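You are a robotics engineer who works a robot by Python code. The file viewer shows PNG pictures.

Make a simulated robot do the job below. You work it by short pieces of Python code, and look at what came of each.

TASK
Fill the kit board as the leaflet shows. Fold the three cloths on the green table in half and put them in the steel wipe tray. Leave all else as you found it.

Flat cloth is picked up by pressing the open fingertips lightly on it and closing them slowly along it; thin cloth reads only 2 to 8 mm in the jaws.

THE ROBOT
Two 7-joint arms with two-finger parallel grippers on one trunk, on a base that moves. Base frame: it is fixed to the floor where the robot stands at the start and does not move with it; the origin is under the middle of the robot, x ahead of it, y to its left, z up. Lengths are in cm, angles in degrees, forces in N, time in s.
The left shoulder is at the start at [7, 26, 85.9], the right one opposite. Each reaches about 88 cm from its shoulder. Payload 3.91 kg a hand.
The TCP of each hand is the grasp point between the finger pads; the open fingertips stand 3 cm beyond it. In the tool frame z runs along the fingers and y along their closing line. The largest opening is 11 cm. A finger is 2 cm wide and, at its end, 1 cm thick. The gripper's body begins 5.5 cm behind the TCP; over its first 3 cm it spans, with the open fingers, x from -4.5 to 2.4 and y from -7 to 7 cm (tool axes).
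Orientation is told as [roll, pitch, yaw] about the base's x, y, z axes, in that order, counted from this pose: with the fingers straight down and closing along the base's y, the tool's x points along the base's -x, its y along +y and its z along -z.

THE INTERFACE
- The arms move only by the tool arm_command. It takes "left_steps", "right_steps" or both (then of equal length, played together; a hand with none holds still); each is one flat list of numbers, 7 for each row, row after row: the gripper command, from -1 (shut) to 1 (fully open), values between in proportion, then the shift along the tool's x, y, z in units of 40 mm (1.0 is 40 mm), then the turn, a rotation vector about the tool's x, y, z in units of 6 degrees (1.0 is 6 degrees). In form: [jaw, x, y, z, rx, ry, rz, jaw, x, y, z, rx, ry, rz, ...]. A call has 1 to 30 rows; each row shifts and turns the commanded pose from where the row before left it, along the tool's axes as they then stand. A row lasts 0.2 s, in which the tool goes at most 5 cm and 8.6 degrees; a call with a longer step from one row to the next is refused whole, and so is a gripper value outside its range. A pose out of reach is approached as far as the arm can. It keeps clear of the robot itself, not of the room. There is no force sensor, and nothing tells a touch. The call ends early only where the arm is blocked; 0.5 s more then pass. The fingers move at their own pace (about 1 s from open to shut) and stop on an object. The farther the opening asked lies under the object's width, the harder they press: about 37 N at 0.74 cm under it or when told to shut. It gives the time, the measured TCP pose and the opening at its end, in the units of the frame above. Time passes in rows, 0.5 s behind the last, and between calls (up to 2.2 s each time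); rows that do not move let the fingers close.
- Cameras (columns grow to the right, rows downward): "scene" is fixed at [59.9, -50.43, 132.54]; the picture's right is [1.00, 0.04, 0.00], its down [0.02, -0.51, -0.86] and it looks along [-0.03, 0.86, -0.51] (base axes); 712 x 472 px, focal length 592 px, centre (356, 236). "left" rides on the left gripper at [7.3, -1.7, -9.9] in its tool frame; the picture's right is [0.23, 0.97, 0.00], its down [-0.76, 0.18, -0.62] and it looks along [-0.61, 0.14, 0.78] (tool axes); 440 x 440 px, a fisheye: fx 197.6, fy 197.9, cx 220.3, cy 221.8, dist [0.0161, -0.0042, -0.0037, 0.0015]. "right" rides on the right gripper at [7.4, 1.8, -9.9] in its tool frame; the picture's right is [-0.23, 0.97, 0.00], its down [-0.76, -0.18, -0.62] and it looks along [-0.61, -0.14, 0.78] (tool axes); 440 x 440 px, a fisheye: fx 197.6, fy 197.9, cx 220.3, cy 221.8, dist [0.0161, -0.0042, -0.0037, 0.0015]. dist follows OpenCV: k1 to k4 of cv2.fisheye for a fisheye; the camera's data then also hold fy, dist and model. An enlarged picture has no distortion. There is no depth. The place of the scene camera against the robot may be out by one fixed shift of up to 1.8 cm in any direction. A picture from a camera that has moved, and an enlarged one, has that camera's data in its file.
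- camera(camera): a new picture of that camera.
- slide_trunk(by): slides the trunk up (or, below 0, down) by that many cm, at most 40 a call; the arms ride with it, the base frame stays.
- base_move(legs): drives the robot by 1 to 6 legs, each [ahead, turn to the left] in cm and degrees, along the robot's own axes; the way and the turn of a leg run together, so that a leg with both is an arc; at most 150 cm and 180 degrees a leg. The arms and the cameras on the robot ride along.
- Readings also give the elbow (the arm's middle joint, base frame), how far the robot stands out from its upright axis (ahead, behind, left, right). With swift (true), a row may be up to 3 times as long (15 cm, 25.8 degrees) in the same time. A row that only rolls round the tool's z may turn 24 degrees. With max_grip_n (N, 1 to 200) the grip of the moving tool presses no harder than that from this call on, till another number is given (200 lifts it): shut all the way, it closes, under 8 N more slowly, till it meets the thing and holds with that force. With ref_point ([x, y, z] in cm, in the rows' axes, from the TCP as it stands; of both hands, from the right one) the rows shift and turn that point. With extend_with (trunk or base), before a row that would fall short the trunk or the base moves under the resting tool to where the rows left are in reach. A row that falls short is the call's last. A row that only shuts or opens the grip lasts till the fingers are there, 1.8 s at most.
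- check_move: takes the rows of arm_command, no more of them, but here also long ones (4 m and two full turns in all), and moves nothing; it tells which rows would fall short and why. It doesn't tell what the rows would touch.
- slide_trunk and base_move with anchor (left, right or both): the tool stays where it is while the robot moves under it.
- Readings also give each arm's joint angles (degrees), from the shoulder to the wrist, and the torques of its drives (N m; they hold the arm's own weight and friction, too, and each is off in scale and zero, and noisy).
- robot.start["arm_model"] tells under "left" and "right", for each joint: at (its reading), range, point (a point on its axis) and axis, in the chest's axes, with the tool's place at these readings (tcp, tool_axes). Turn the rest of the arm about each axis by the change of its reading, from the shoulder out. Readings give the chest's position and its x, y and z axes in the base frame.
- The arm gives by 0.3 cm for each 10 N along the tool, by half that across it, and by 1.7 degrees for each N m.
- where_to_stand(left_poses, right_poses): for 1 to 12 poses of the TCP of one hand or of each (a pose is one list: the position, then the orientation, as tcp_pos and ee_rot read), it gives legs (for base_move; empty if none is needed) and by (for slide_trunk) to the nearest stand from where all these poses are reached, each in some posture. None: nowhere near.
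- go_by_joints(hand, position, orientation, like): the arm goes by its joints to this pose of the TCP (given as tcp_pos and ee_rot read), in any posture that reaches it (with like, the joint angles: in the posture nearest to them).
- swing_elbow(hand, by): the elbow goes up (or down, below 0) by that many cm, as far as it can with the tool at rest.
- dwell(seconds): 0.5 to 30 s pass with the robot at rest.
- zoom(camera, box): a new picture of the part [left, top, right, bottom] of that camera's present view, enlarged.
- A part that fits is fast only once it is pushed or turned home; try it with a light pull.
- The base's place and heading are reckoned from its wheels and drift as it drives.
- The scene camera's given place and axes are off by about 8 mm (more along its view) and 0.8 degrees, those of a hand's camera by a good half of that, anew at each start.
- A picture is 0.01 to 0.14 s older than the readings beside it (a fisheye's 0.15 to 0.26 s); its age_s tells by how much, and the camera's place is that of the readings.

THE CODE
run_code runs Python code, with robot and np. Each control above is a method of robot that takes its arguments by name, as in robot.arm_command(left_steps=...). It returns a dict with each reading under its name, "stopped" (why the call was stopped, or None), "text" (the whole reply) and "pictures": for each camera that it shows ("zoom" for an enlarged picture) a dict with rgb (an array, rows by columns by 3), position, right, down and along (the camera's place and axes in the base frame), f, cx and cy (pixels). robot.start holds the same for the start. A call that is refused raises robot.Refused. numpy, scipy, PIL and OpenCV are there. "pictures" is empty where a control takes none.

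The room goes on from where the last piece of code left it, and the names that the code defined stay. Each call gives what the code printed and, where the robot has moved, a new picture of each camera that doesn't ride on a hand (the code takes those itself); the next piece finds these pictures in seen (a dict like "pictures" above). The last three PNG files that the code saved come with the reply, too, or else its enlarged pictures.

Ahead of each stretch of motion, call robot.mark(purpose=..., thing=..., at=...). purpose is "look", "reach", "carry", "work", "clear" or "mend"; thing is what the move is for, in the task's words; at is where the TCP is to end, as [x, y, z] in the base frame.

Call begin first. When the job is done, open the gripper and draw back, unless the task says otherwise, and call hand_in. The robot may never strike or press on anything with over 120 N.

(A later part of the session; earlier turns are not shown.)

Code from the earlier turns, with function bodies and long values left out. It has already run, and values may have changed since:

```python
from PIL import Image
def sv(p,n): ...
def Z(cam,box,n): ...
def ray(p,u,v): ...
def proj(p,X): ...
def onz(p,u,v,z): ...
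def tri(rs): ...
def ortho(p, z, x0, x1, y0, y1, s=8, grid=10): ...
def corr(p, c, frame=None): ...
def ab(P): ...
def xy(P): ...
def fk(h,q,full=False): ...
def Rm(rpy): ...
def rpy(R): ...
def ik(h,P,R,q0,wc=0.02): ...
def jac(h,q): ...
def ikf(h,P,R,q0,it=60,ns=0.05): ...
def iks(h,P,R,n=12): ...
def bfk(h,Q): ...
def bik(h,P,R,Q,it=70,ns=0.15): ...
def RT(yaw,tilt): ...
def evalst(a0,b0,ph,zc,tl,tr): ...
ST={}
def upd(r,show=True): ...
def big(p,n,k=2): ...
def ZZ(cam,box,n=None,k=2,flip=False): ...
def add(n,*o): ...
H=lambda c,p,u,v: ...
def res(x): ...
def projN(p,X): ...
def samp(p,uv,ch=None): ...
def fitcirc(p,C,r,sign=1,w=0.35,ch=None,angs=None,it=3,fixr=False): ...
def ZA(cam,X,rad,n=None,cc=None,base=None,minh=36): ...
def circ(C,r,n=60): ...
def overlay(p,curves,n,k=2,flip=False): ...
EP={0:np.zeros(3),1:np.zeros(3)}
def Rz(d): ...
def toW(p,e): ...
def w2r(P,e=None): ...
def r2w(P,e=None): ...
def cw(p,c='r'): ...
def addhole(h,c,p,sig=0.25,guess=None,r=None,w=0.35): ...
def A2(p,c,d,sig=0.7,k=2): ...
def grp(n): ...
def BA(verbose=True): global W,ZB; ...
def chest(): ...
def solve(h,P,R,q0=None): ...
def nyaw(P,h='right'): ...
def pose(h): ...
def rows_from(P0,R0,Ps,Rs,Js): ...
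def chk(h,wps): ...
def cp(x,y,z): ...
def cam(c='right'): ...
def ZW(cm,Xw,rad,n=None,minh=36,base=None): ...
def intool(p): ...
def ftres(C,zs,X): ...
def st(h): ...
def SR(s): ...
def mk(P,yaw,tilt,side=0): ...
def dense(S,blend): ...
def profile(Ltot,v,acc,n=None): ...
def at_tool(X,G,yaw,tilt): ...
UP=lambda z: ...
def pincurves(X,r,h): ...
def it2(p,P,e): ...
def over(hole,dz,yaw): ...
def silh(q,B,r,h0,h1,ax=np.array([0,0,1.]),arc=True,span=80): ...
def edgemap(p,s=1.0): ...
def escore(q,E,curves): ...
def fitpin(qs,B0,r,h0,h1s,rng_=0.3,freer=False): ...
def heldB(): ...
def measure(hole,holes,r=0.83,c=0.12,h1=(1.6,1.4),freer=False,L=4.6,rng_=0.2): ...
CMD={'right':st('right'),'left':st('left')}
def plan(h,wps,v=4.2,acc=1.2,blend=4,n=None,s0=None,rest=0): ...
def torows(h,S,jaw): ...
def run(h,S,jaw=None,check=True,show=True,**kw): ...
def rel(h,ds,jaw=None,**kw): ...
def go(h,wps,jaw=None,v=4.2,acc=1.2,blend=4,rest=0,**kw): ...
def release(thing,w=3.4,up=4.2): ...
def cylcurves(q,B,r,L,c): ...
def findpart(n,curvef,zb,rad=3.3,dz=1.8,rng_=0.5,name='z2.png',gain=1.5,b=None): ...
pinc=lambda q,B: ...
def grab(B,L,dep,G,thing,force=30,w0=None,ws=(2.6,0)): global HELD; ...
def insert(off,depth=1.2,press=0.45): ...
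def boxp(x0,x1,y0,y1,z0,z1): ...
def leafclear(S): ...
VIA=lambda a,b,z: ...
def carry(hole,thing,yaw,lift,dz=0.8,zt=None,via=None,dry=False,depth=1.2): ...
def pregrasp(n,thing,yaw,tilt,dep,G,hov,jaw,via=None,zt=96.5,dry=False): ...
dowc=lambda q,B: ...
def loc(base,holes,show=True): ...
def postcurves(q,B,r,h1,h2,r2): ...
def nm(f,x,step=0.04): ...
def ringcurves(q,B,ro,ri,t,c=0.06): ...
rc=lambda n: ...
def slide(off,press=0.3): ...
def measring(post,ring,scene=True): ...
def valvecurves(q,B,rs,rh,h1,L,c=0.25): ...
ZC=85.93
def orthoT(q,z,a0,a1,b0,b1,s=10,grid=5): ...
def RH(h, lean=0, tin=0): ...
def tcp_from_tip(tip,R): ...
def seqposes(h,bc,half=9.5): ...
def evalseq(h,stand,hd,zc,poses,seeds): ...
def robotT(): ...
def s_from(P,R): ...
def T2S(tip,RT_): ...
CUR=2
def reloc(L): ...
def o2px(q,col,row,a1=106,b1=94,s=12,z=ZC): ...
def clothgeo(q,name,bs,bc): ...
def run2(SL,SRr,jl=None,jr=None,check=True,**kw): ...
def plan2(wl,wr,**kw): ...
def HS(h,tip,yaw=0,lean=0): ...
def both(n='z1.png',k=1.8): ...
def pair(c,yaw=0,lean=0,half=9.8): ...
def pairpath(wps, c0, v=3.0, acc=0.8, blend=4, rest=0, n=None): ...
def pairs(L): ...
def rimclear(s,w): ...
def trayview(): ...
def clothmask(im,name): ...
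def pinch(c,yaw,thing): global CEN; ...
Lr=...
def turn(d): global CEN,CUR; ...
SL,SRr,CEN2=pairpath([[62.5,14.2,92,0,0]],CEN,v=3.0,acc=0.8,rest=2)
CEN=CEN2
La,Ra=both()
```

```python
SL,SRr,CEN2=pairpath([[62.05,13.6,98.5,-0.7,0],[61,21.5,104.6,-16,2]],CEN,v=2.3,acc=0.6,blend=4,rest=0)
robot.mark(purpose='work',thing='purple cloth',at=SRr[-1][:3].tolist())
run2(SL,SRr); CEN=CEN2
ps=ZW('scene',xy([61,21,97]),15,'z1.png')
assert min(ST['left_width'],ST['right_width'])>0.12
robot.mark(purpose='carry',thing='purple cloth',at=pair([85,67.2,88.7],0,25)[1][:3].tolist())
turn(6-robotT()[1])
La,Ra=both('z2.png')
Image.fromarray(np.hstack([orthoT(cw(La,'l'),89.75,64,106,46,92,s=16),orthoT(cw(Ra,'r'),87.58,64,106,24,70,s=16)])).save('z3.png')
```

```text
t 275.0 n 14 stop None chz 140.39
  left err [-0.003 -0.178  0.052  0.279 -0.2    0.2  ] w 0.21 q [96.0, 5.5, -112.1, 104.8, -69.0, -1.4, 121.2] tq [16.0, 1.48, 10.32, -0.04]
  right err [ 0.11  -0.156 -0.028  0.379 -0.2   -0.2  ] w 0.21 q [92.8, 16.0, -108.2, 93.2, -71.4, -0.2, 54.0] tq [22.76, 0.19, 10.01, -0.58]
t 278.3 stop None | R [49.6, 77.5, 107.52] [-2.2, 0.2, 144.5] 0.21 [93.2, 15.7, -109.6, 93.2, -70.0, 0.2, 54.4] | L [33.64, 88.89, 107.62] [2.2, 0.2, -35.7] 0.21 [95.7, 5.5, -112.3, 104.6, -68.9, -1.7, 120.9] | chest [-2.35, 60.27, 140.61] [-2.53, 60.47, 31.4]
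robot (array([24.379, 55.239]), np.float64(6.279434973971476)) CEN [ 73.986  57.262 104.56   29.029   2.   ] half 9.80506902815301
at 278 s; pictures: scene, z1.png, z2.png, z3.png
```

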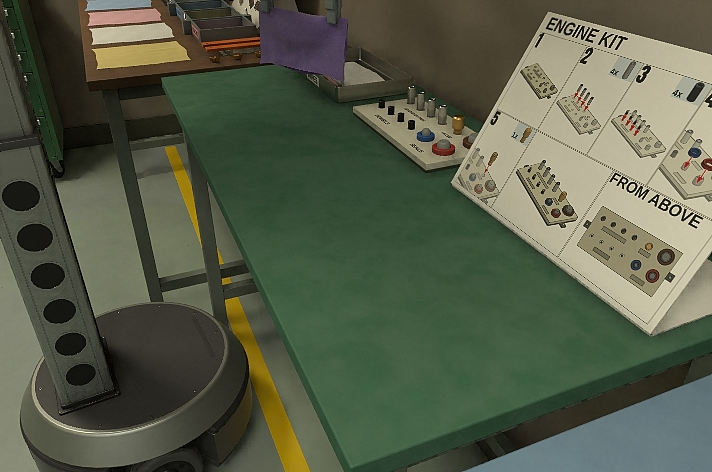

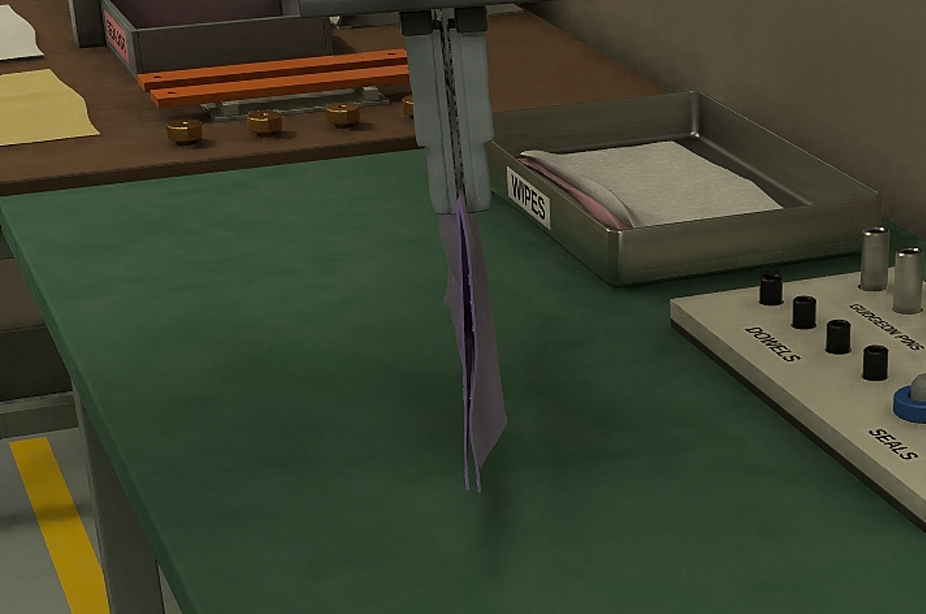

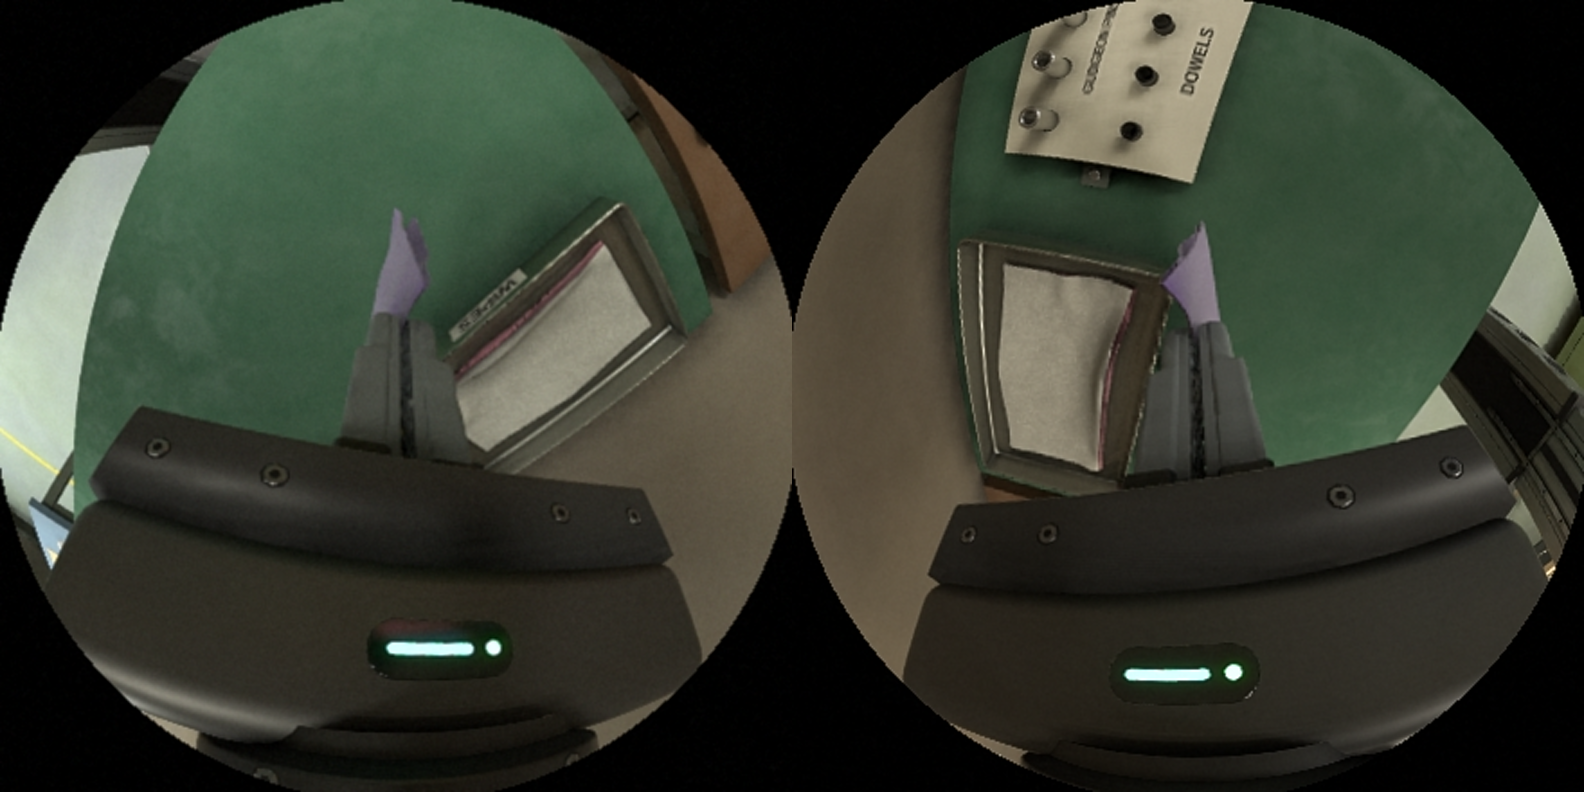

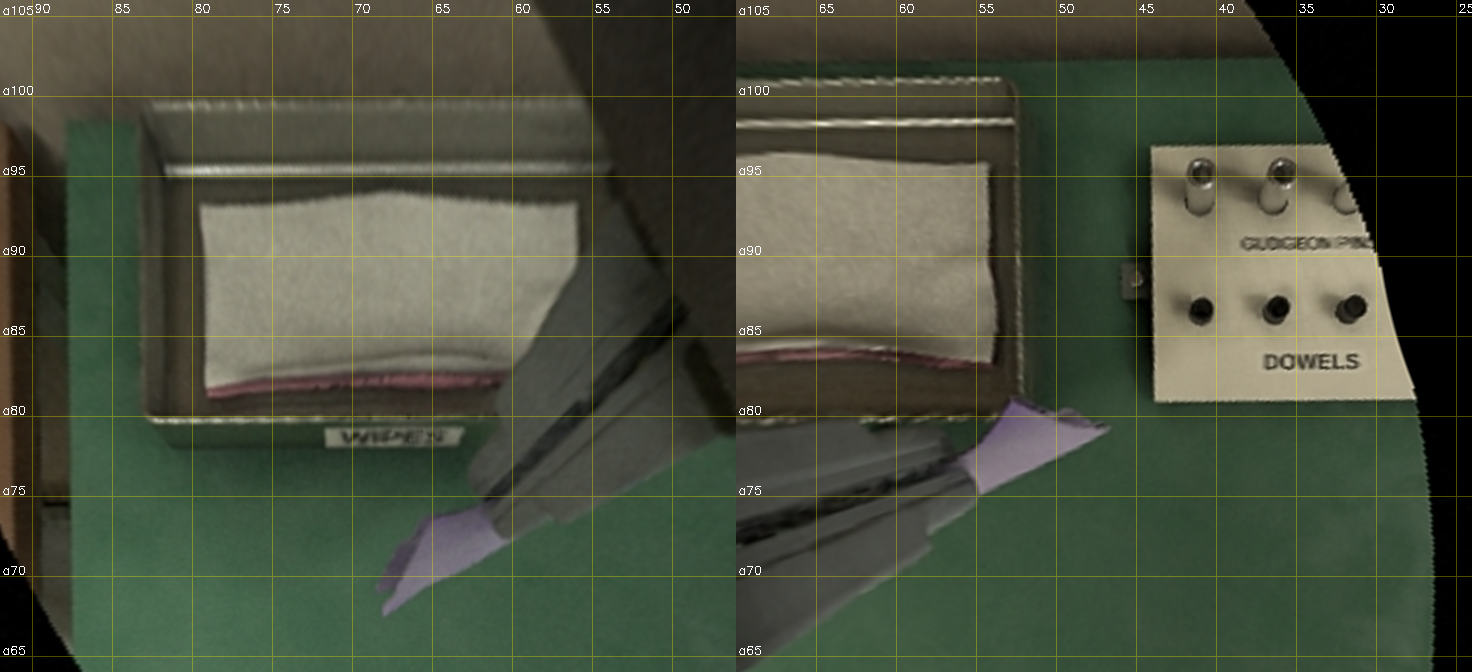

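```python
SL,SRr,CEN2=pairpath([[81,66,105,4,12],[94.6,67.2,104.8,0,24],[95.3,67.2,101.1,0,25]],CEN,v=2.8,acc=0.6,blend=[8,3.5],rest=2)
print(len(SL)); run2(SL,SRr); CEN=CEN2
La,Ra=cam('left'),cam('right'); ps=ZW('scene',xy([92,65,93]),15,'z2.png')
Image.fromarray(np.hstack([orthoT(cw(La,'l'),88.8,74,106,62,92,s=22),orthoT(cw(Ra,'r'),88.8,74,106,42,72,s=22)])).save('z3.png')
```

```text
17
t 281.9 n 17 stop None chz 140.59
  left err [ 0.043 -0.022  0.171  0.279 -0.4    0.   ] w 0.21 q [89.5, 8.7, -122.2, 61.0, -45.4, -5.2, 51.4] tq [19.97, 1.32, 8.89, -2.54]
  right err [ 0.123  0.034  0.011  0.379 -0.2   -0.4  ] w 0.21 q [85.3, -3.1, -113.1, 52.4, -57.9, -13.2, 64.0] tq [25.41, -0.87, 8.35, -1.25]
at 282 s; pictures: scene, z2.png, z3.png
```

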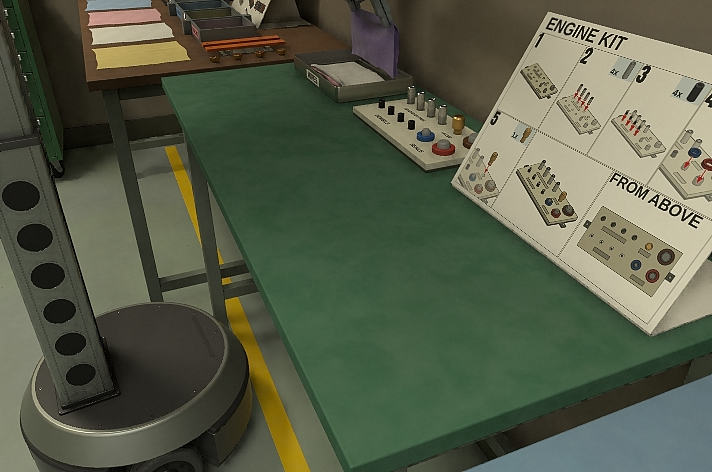

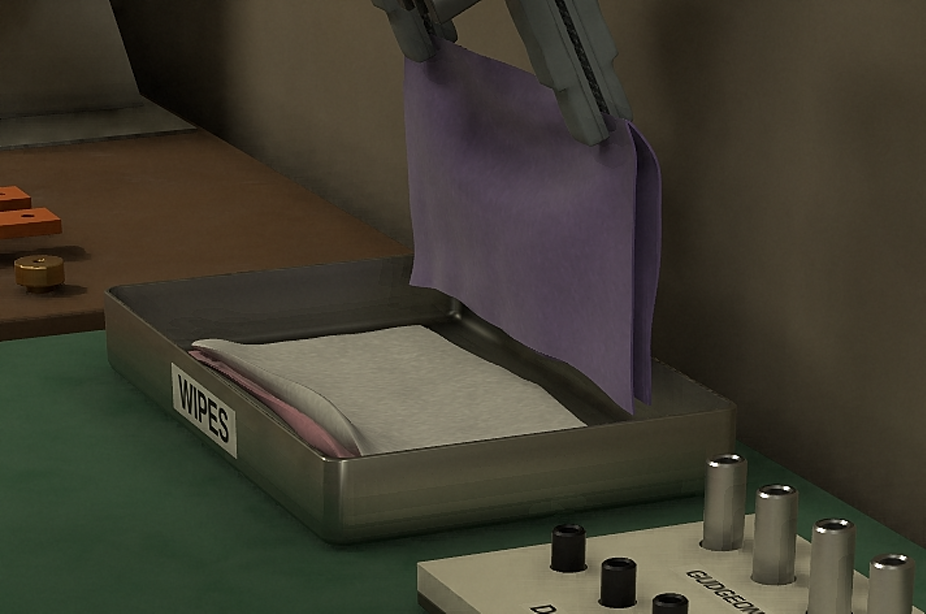

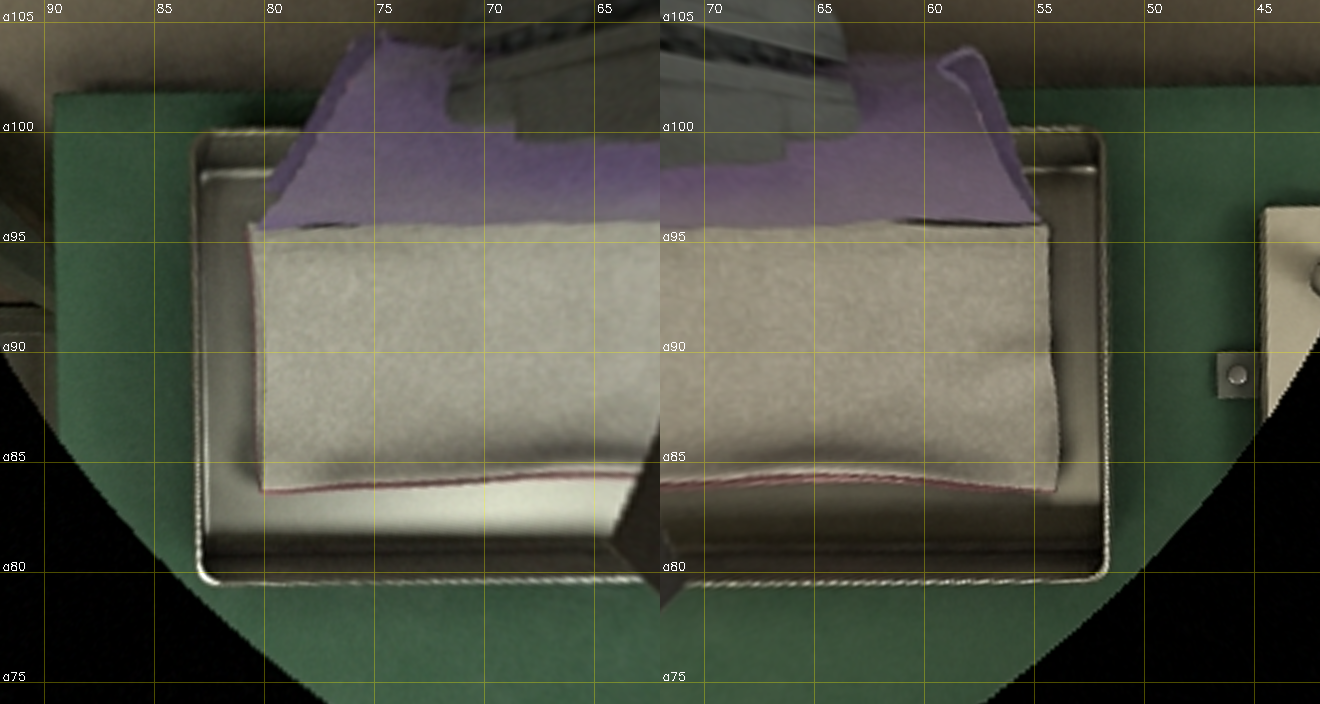

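```python
print(CEN)
p=xy([83.8,67.2,89.0])
robot.mark(purpose="carry", thing="purple cloth", at=[float(v) for v in p])
SL,SRr,CEN2=pairpath([[95.8,67.2,99.6,0,25],[93.7,67.2,98.0,0,25],[87.3,67.2,91.9,0,25],[83.8,67.2,89.0,0,25]],CEN,v=1.3,acc=0.5,blend=[0.8,2,2],rest=1)
r=run2(SL,SRr); CEN=CEN2
both()
ZW('scene',xy([90,67,88]),12,'z2.png')
```

```text
[ 95.3  67.2 101.1   0.   25. ]
t 286.1 n 17 stop None chz 140.67
  left err [ 0.016  0.02   0.111  0.279 -0.4    0.   ] w 0.21 q [76.8, 16.7, -121.3, 79.5, -39.2, -27.5, 53.8] tq [16.78, 1.75, 9.47, 0.82]
  right err [ 0.145  0.026 -0.069  0.479 -0.2   -0.4  ] w 0.21 q [74.1, -1.2, -118.5, 69.3, -53.2, -30.4, 77.2] tq [22.57, -1.18, 8.52, 0.02]
at 286 s; pictures: scene, z1.png, z2.png
```

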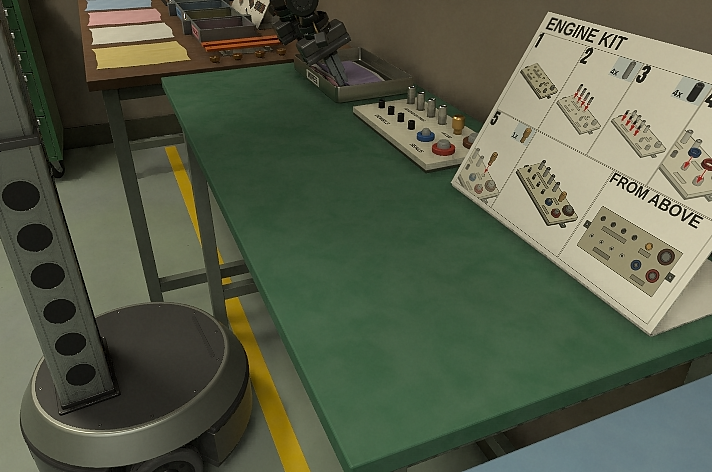

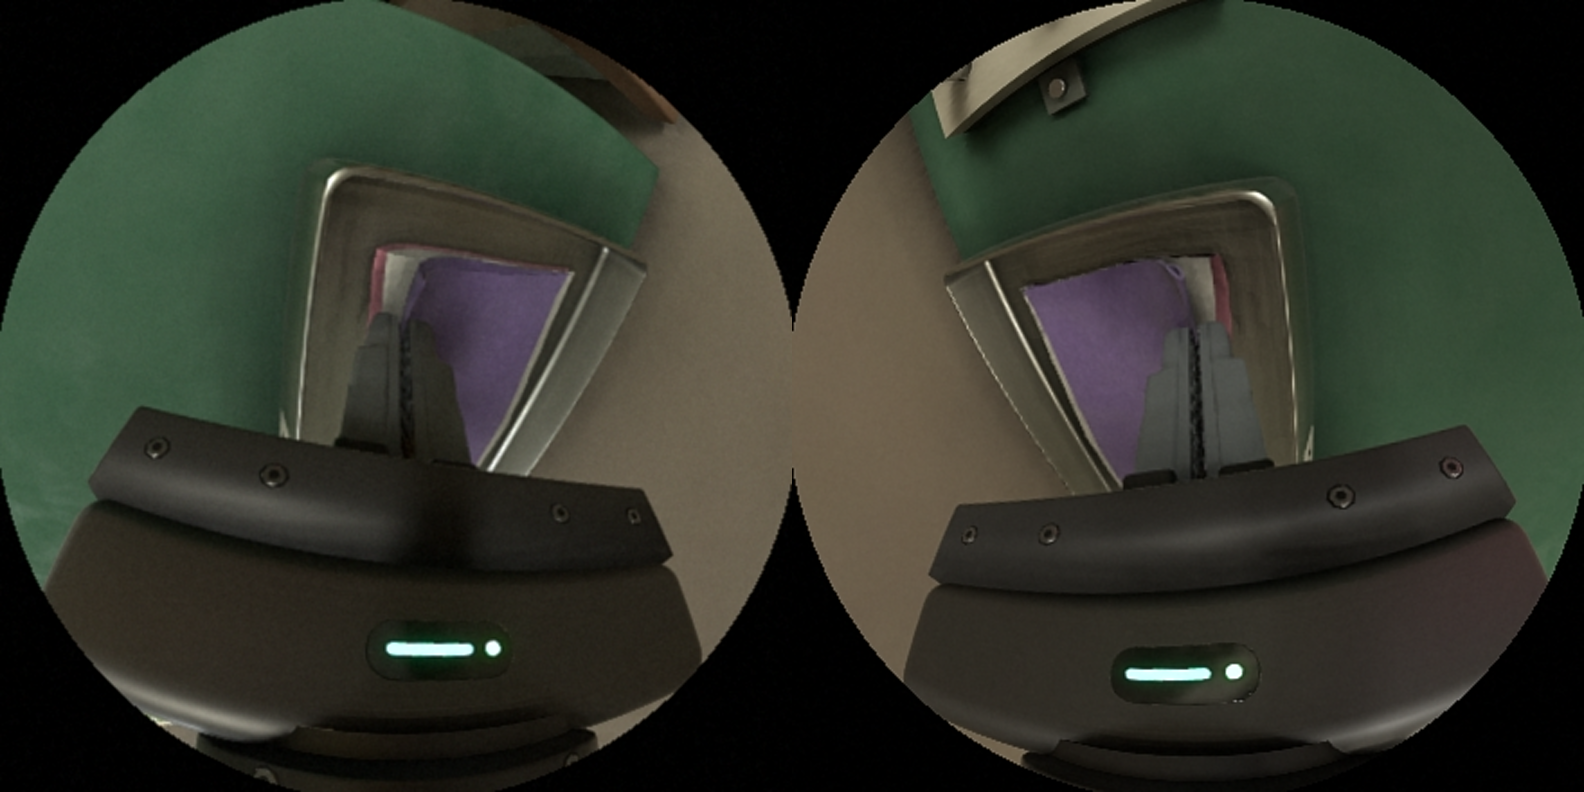

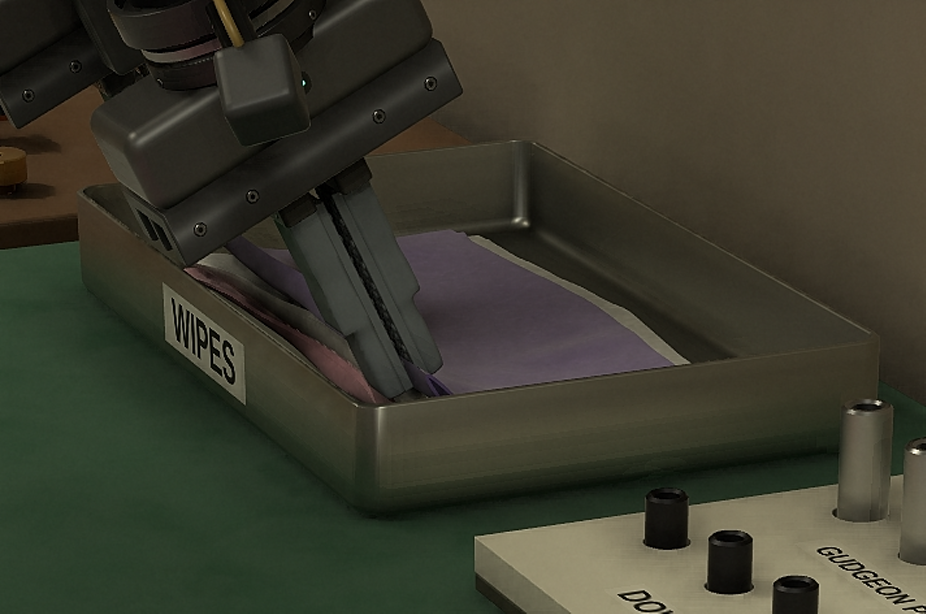

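```python
Lr=np.array([[83.75,67.2,89.05,0,25],[83.5,67.2,89.15,0,23],[83.0,67.2,89.3,0,19],[82.5,67.2,89.65,0,15],[82.1,67.2,90.4,0,12],[81.7,67.2,91.7,0,10],[81.2,67.2,93.5,0,8],[80.6,67.2,95.5,0,7],[80.2,67.2,96.6,0,6],[80.2,67.2,96.6,0,6]])
cl=[rimclear(s,1.2) for s in Lr]
print(np.round(cl,2))
if min(np.array(cl).ravel())>0:
    p=xy([80.2,67.2,96.6])
    robot.mark(purpose="clear", thing="purple cloth", at=[float(v) for v in p])
    SL,SRr=pairs(Lr); r=run2(SL,SRr,1.2); CEN=Lr[-1]
    ZV=87.4; trayview()
```

```text
[1.32 1.2  0.9  0.6  9.   9.   9.   9.   9.   9.  ]
t 289.0 n 10 stop None chz 140.6
  left err [ 0.051 -0.057  0.086  0.179 -0.3    0.3  ] w 1.21 q [86.3, 15.9, -115.9, 81.2, -60.0, -5.2, 60.0] tq [17.54, 0.84, 10.47, -0.05]
  right err [ 0.18  -0.011 -0.054  0.479  0.    -0.4  ] w 1.21 q [81.5, 1.3, -107.7, 72.5, -69.1, -9.1, 77.8] tq [23.06, -0.79, 9.22, -0.29]
at 289 s; pictures: scene, z1.png, z2.png, z3.png
```

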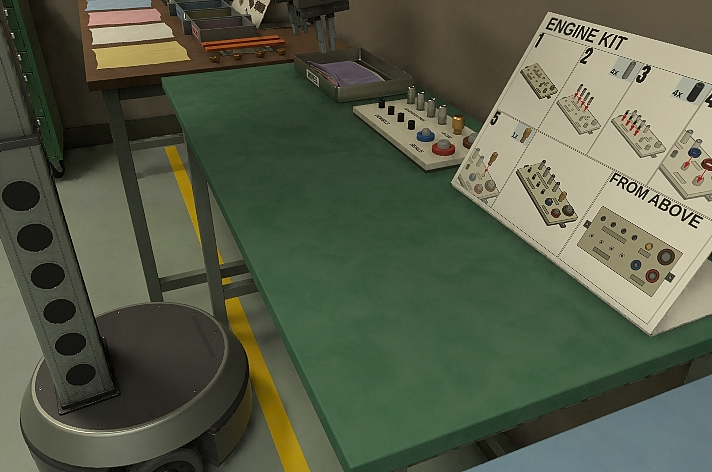

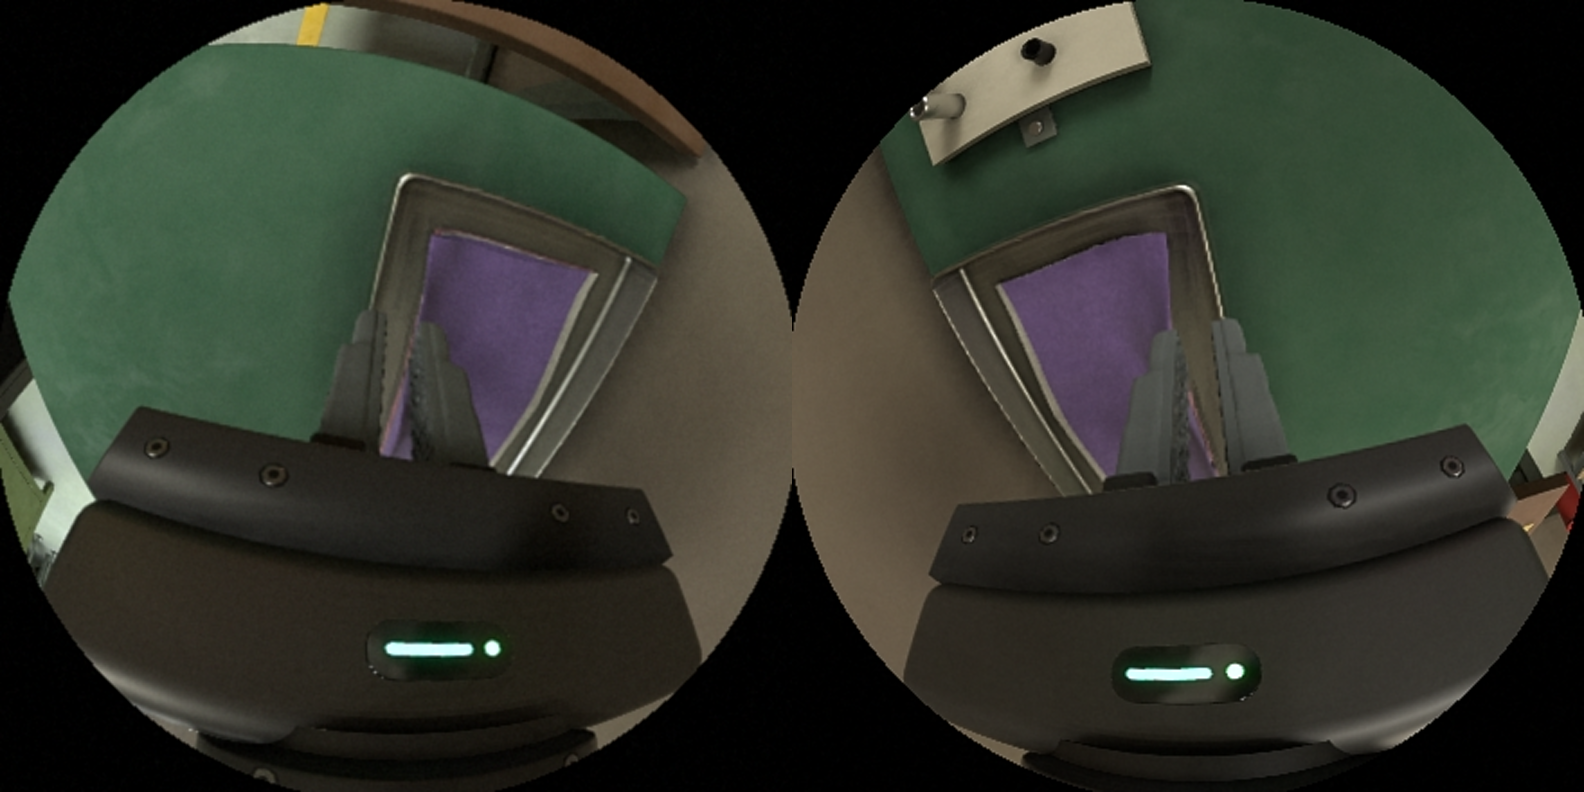

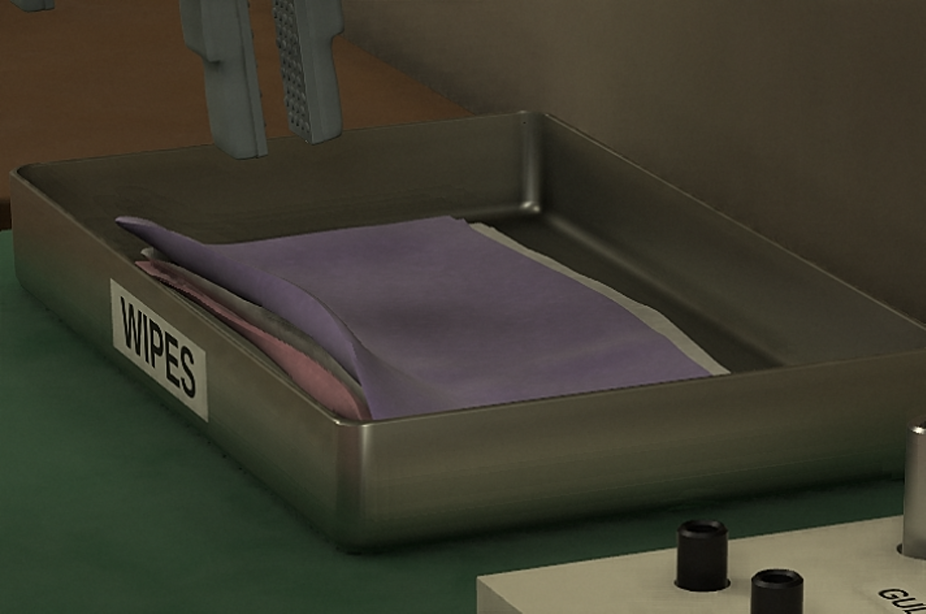

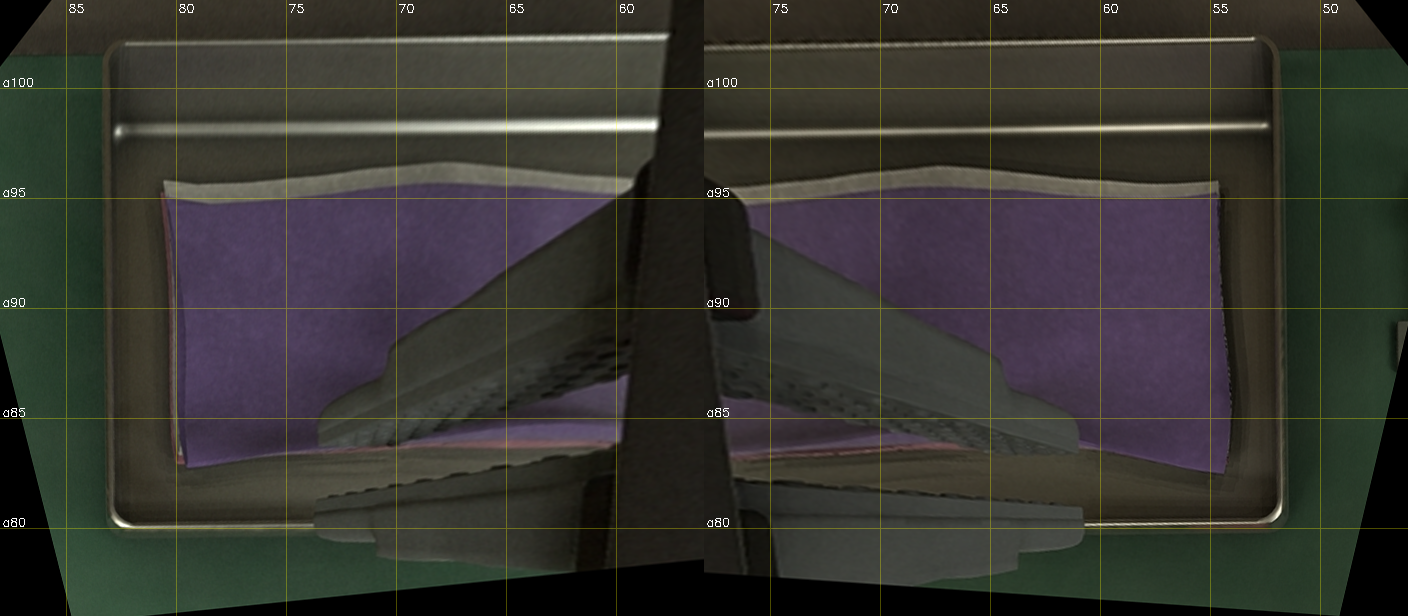

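```python
ZW('scene',xy([85,67,88]),7,'z1.png')
ZW('left',xy([85,78,88]),6,'z2.png')
ZW('right',xy([85,56,88]),6,'z3.png')
```

```text
at 289 s; pictures: z1.png, z2.png, z3.png
```

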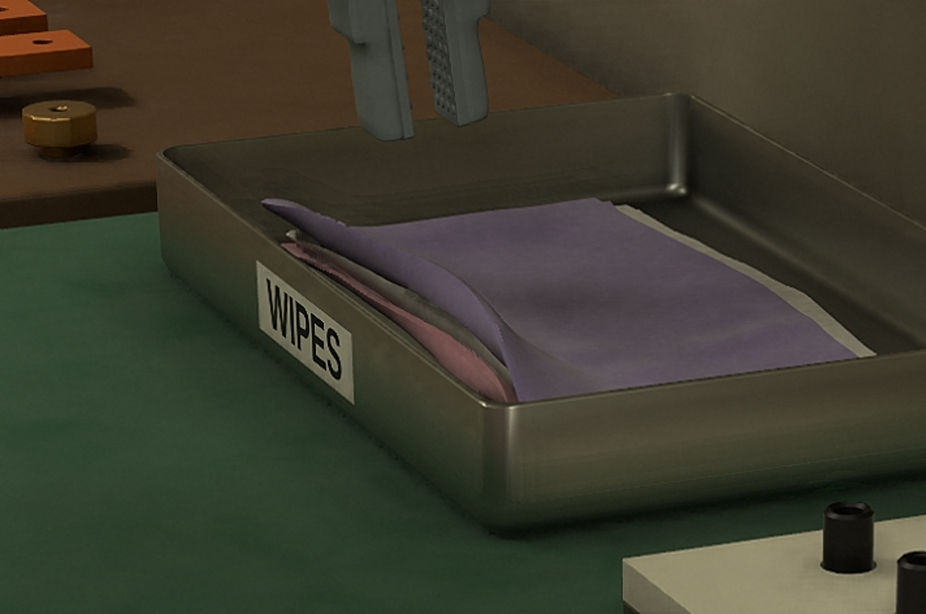

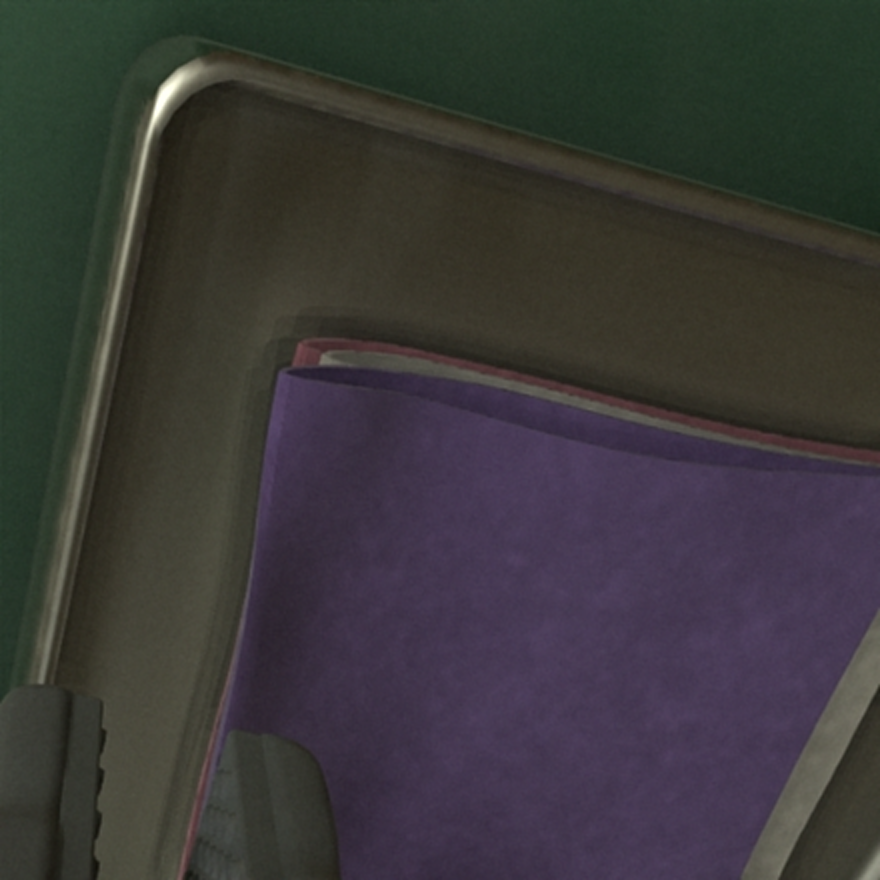

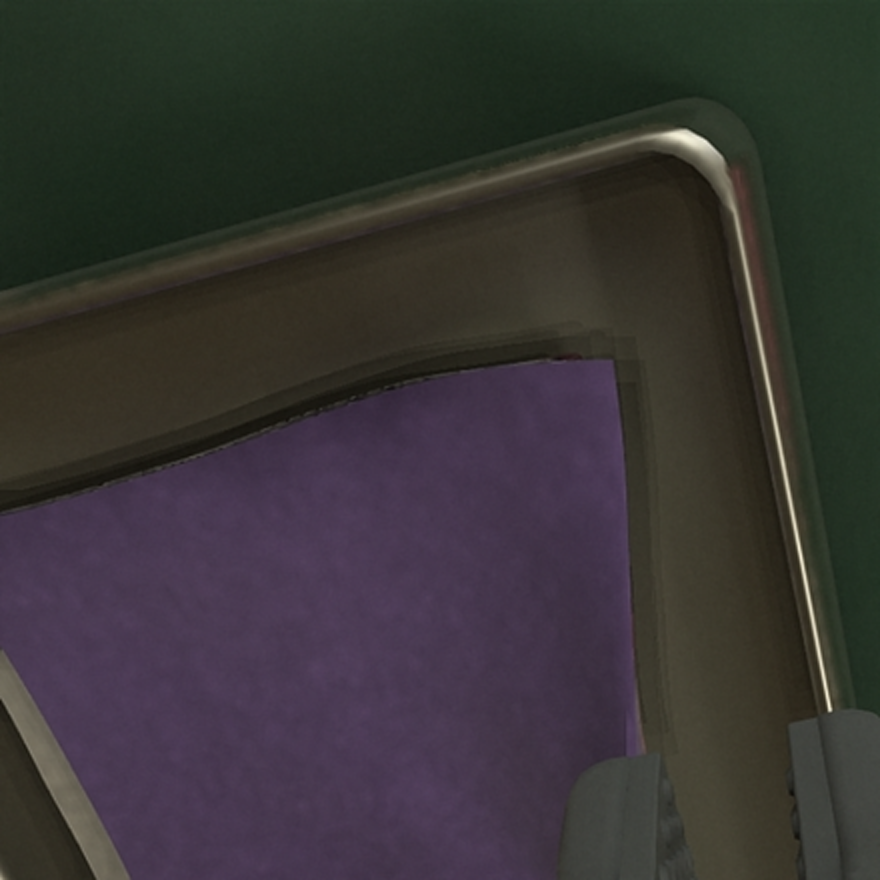

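```python
p=xy([66,63,104])
robot.mark(purpose="clear", thing="steel wipe tray", at=[float(v) for v in p])
SL,SRr,CEN2=pairpath([[66,63,104,0,3]],CEN,v=3.0,acc=1.0,blend=[],rest=1)
r=run2(SL,SRr,11); CEN=CEN2
both()
ZW('scene',xy([90,67,88]),12,'z2.png')
z=robot.zoom(camera='scene',box=[340,70,500,176])
from PIL import Image
Image.fromarray(z['pictures']['zoom']['rgb']).save('z3.png')
```

```text
t 291.1 n 10 stop None chz 140.93
  left err [ 0.063 -0.102  0.044  0.379 -0.2    0.2  ] w 10.94 q [93.1, 17.7, -111.4, 117.7, -70.7, -9.8, 92.3] tq [15.67, 0.9, 10.92, 1.27]
  right err [ 0.183 -0.106 -0.116  0.479 -0.2   -0.5  ] w 10.96 q [94.1, 6.1, -112.5, 115.6, -69.8, -8.7, 113.7] tq [20.45, 1.1, 9.86, 0.05]
at 291 s; pictures: scene, z1.png, z2.png, z3.png
```

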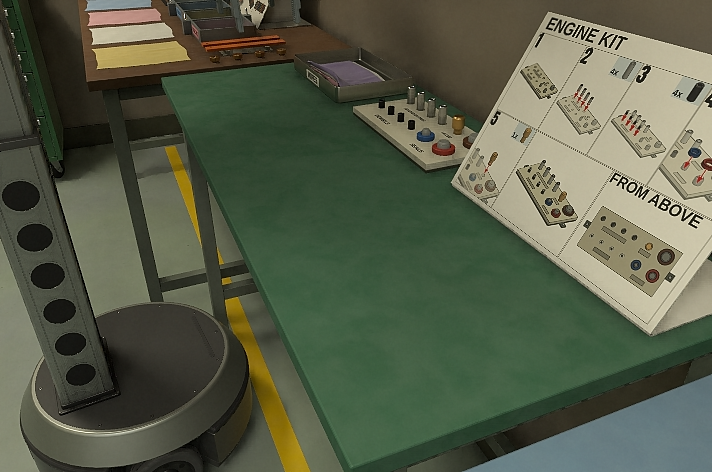

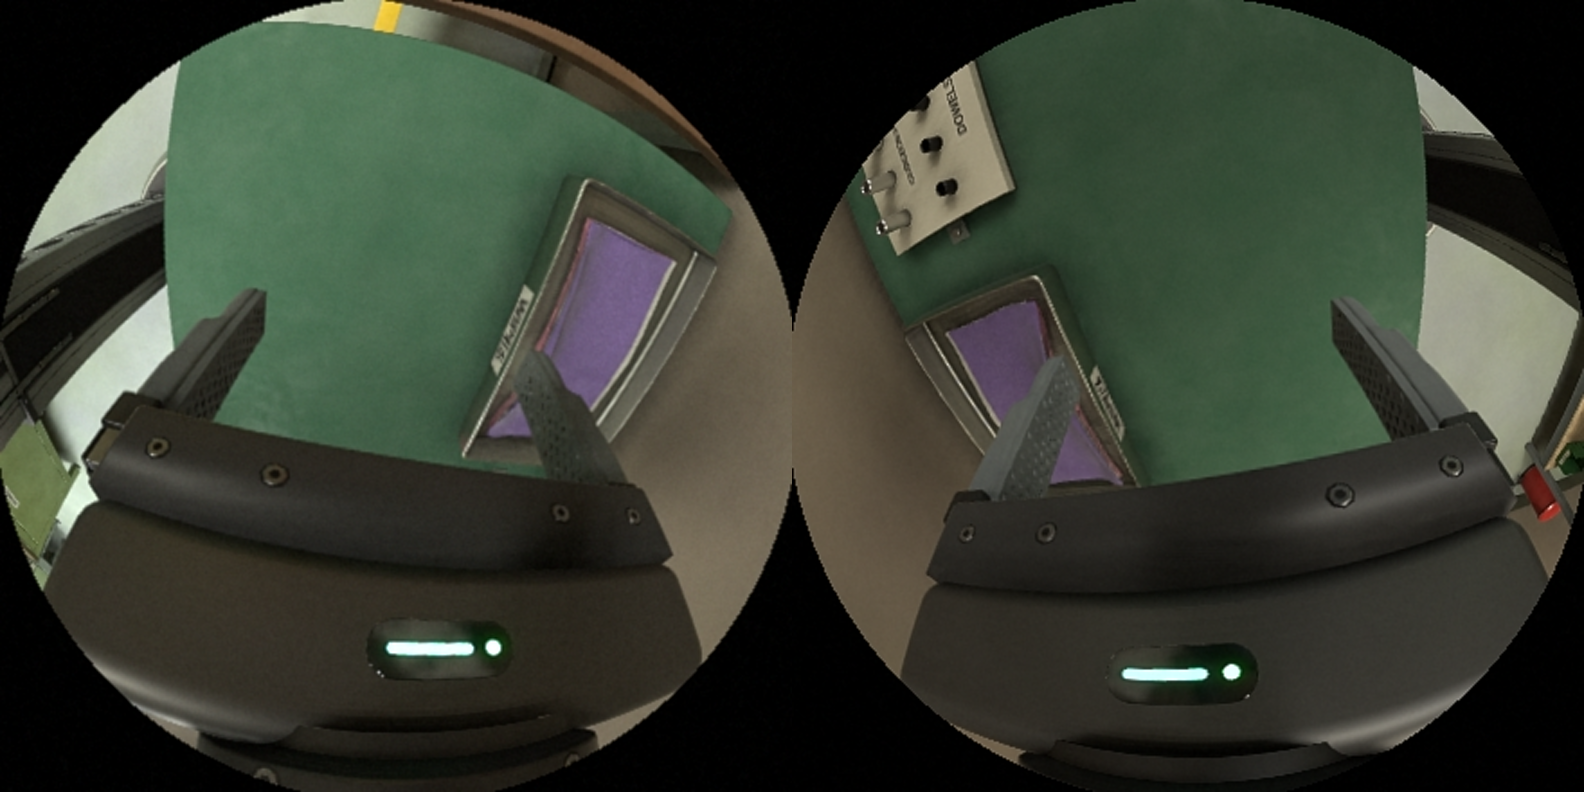

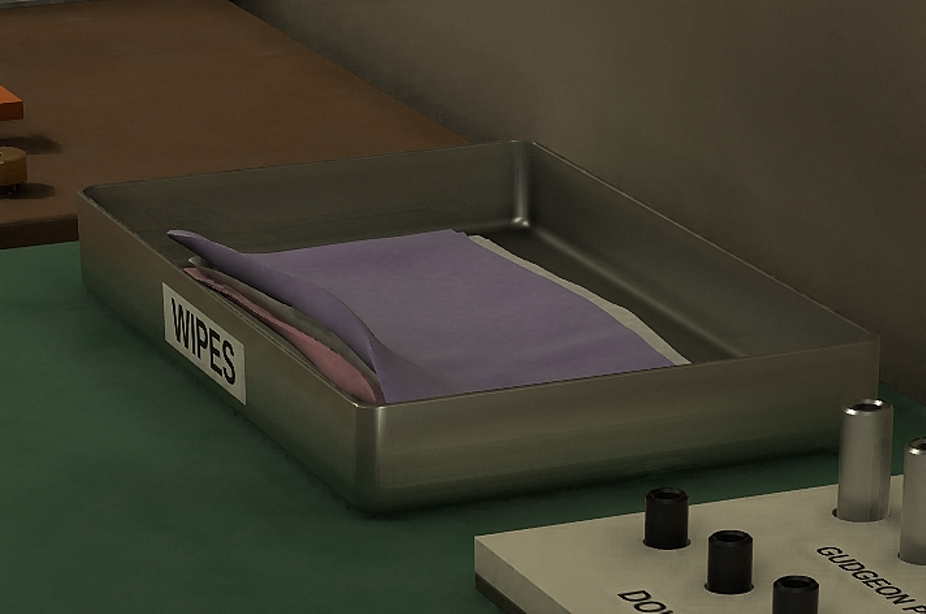

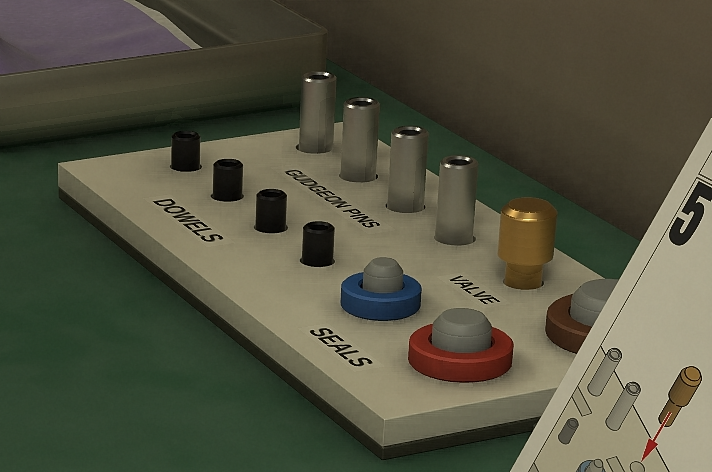

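```python
s0=robot.start['pictures']['scene']['rgb']; s1=robot.camera(camera='scene')['pictures']['scene']['rgb']
d=np.clip(np.abs(s0.astype(int)-s1.astype(int))*3,0,255).astype(np.uint8)
Image.fromarray(np.vstack([np.hstack([s0,s1]),np.hstack([d,d*0])])).save('z1.png')
z=robot.zoom(camera='scene',box=[455,120,712,310])
Image.fromarray(z['pictures']['zoom']['rgb']).resize((1246,826)).save('z2.png')
```

```text
at 291 s; pictures: z1.png, z2.png
```

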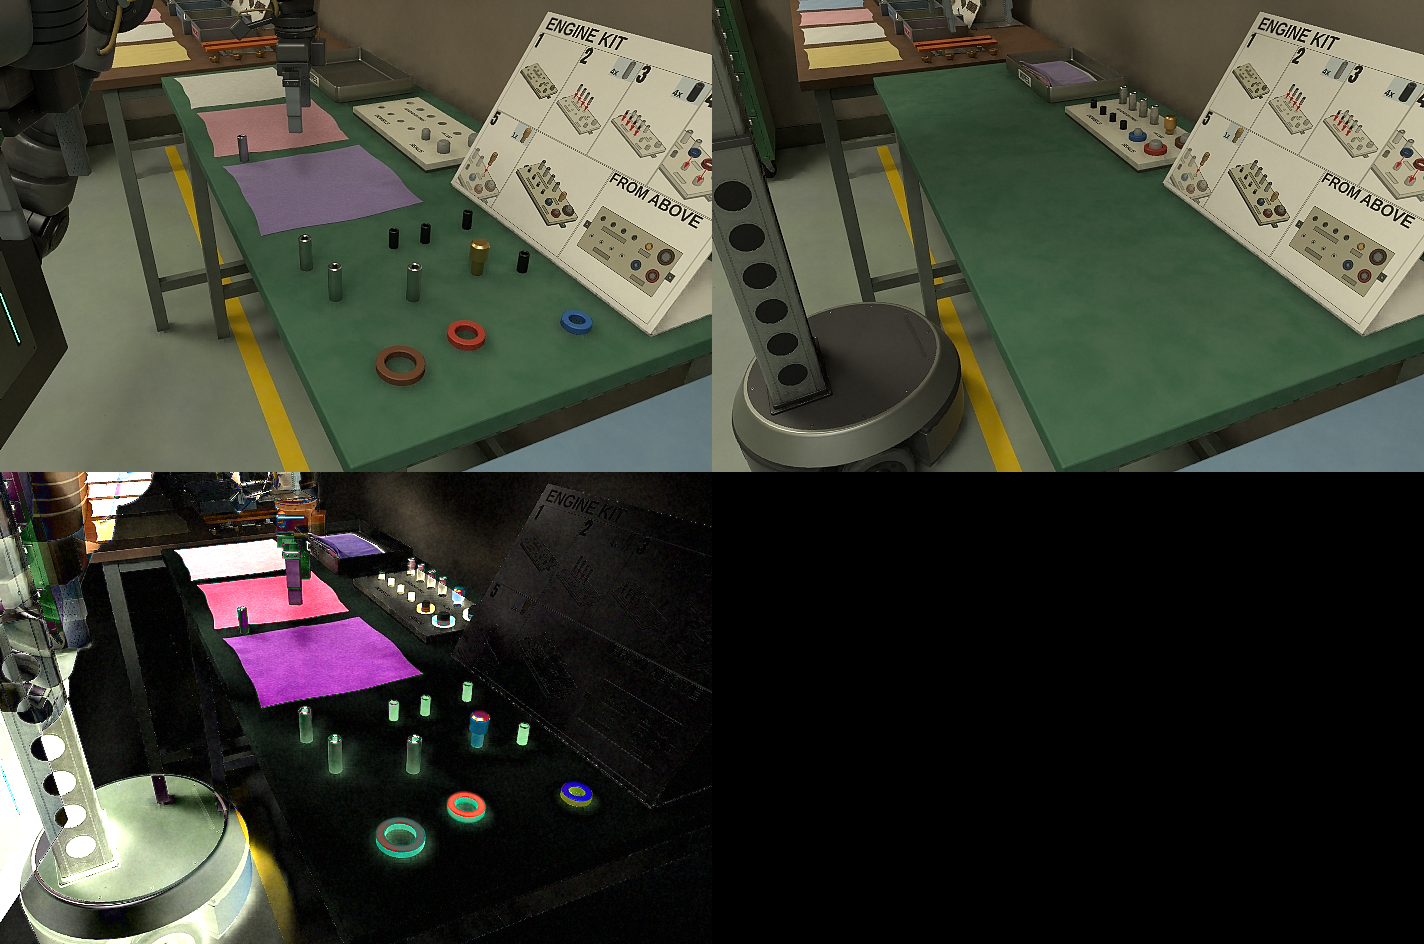

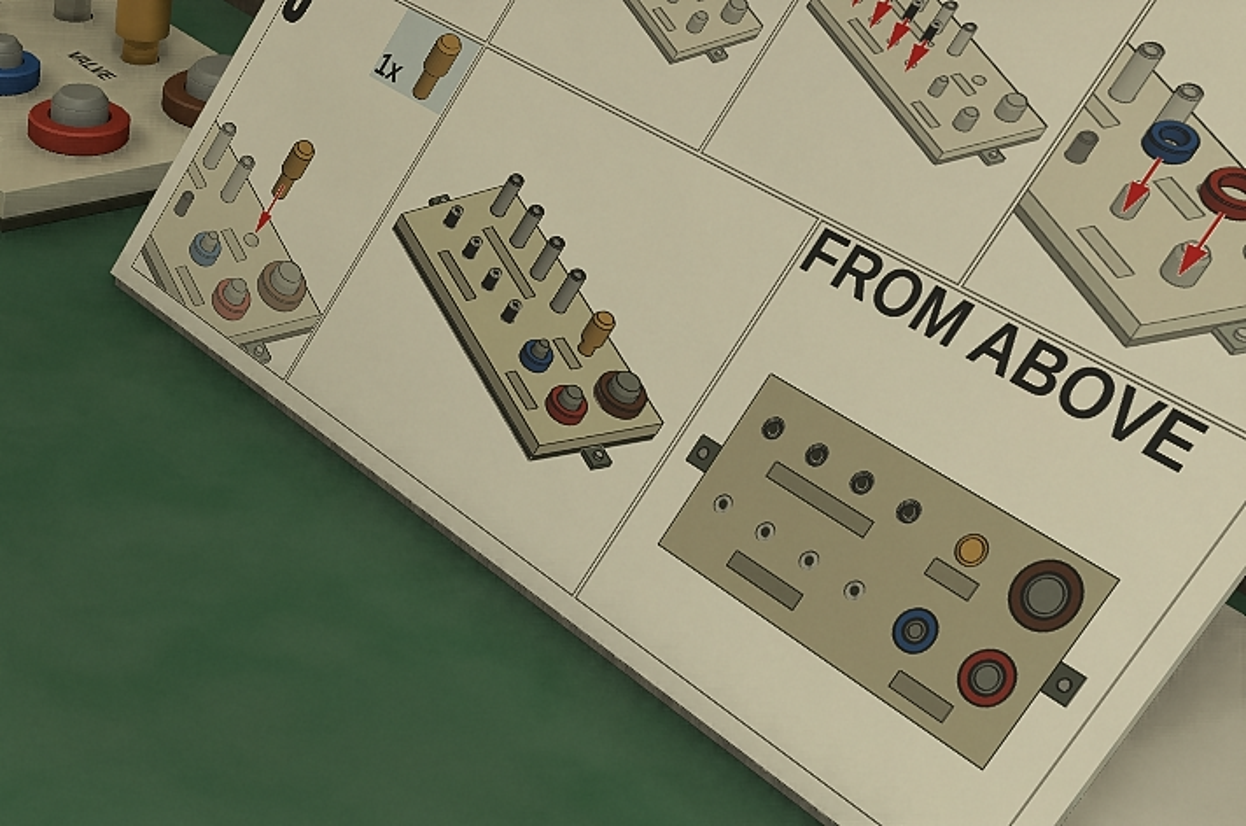

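Request:
hand_in()

```text
Handed in.
```

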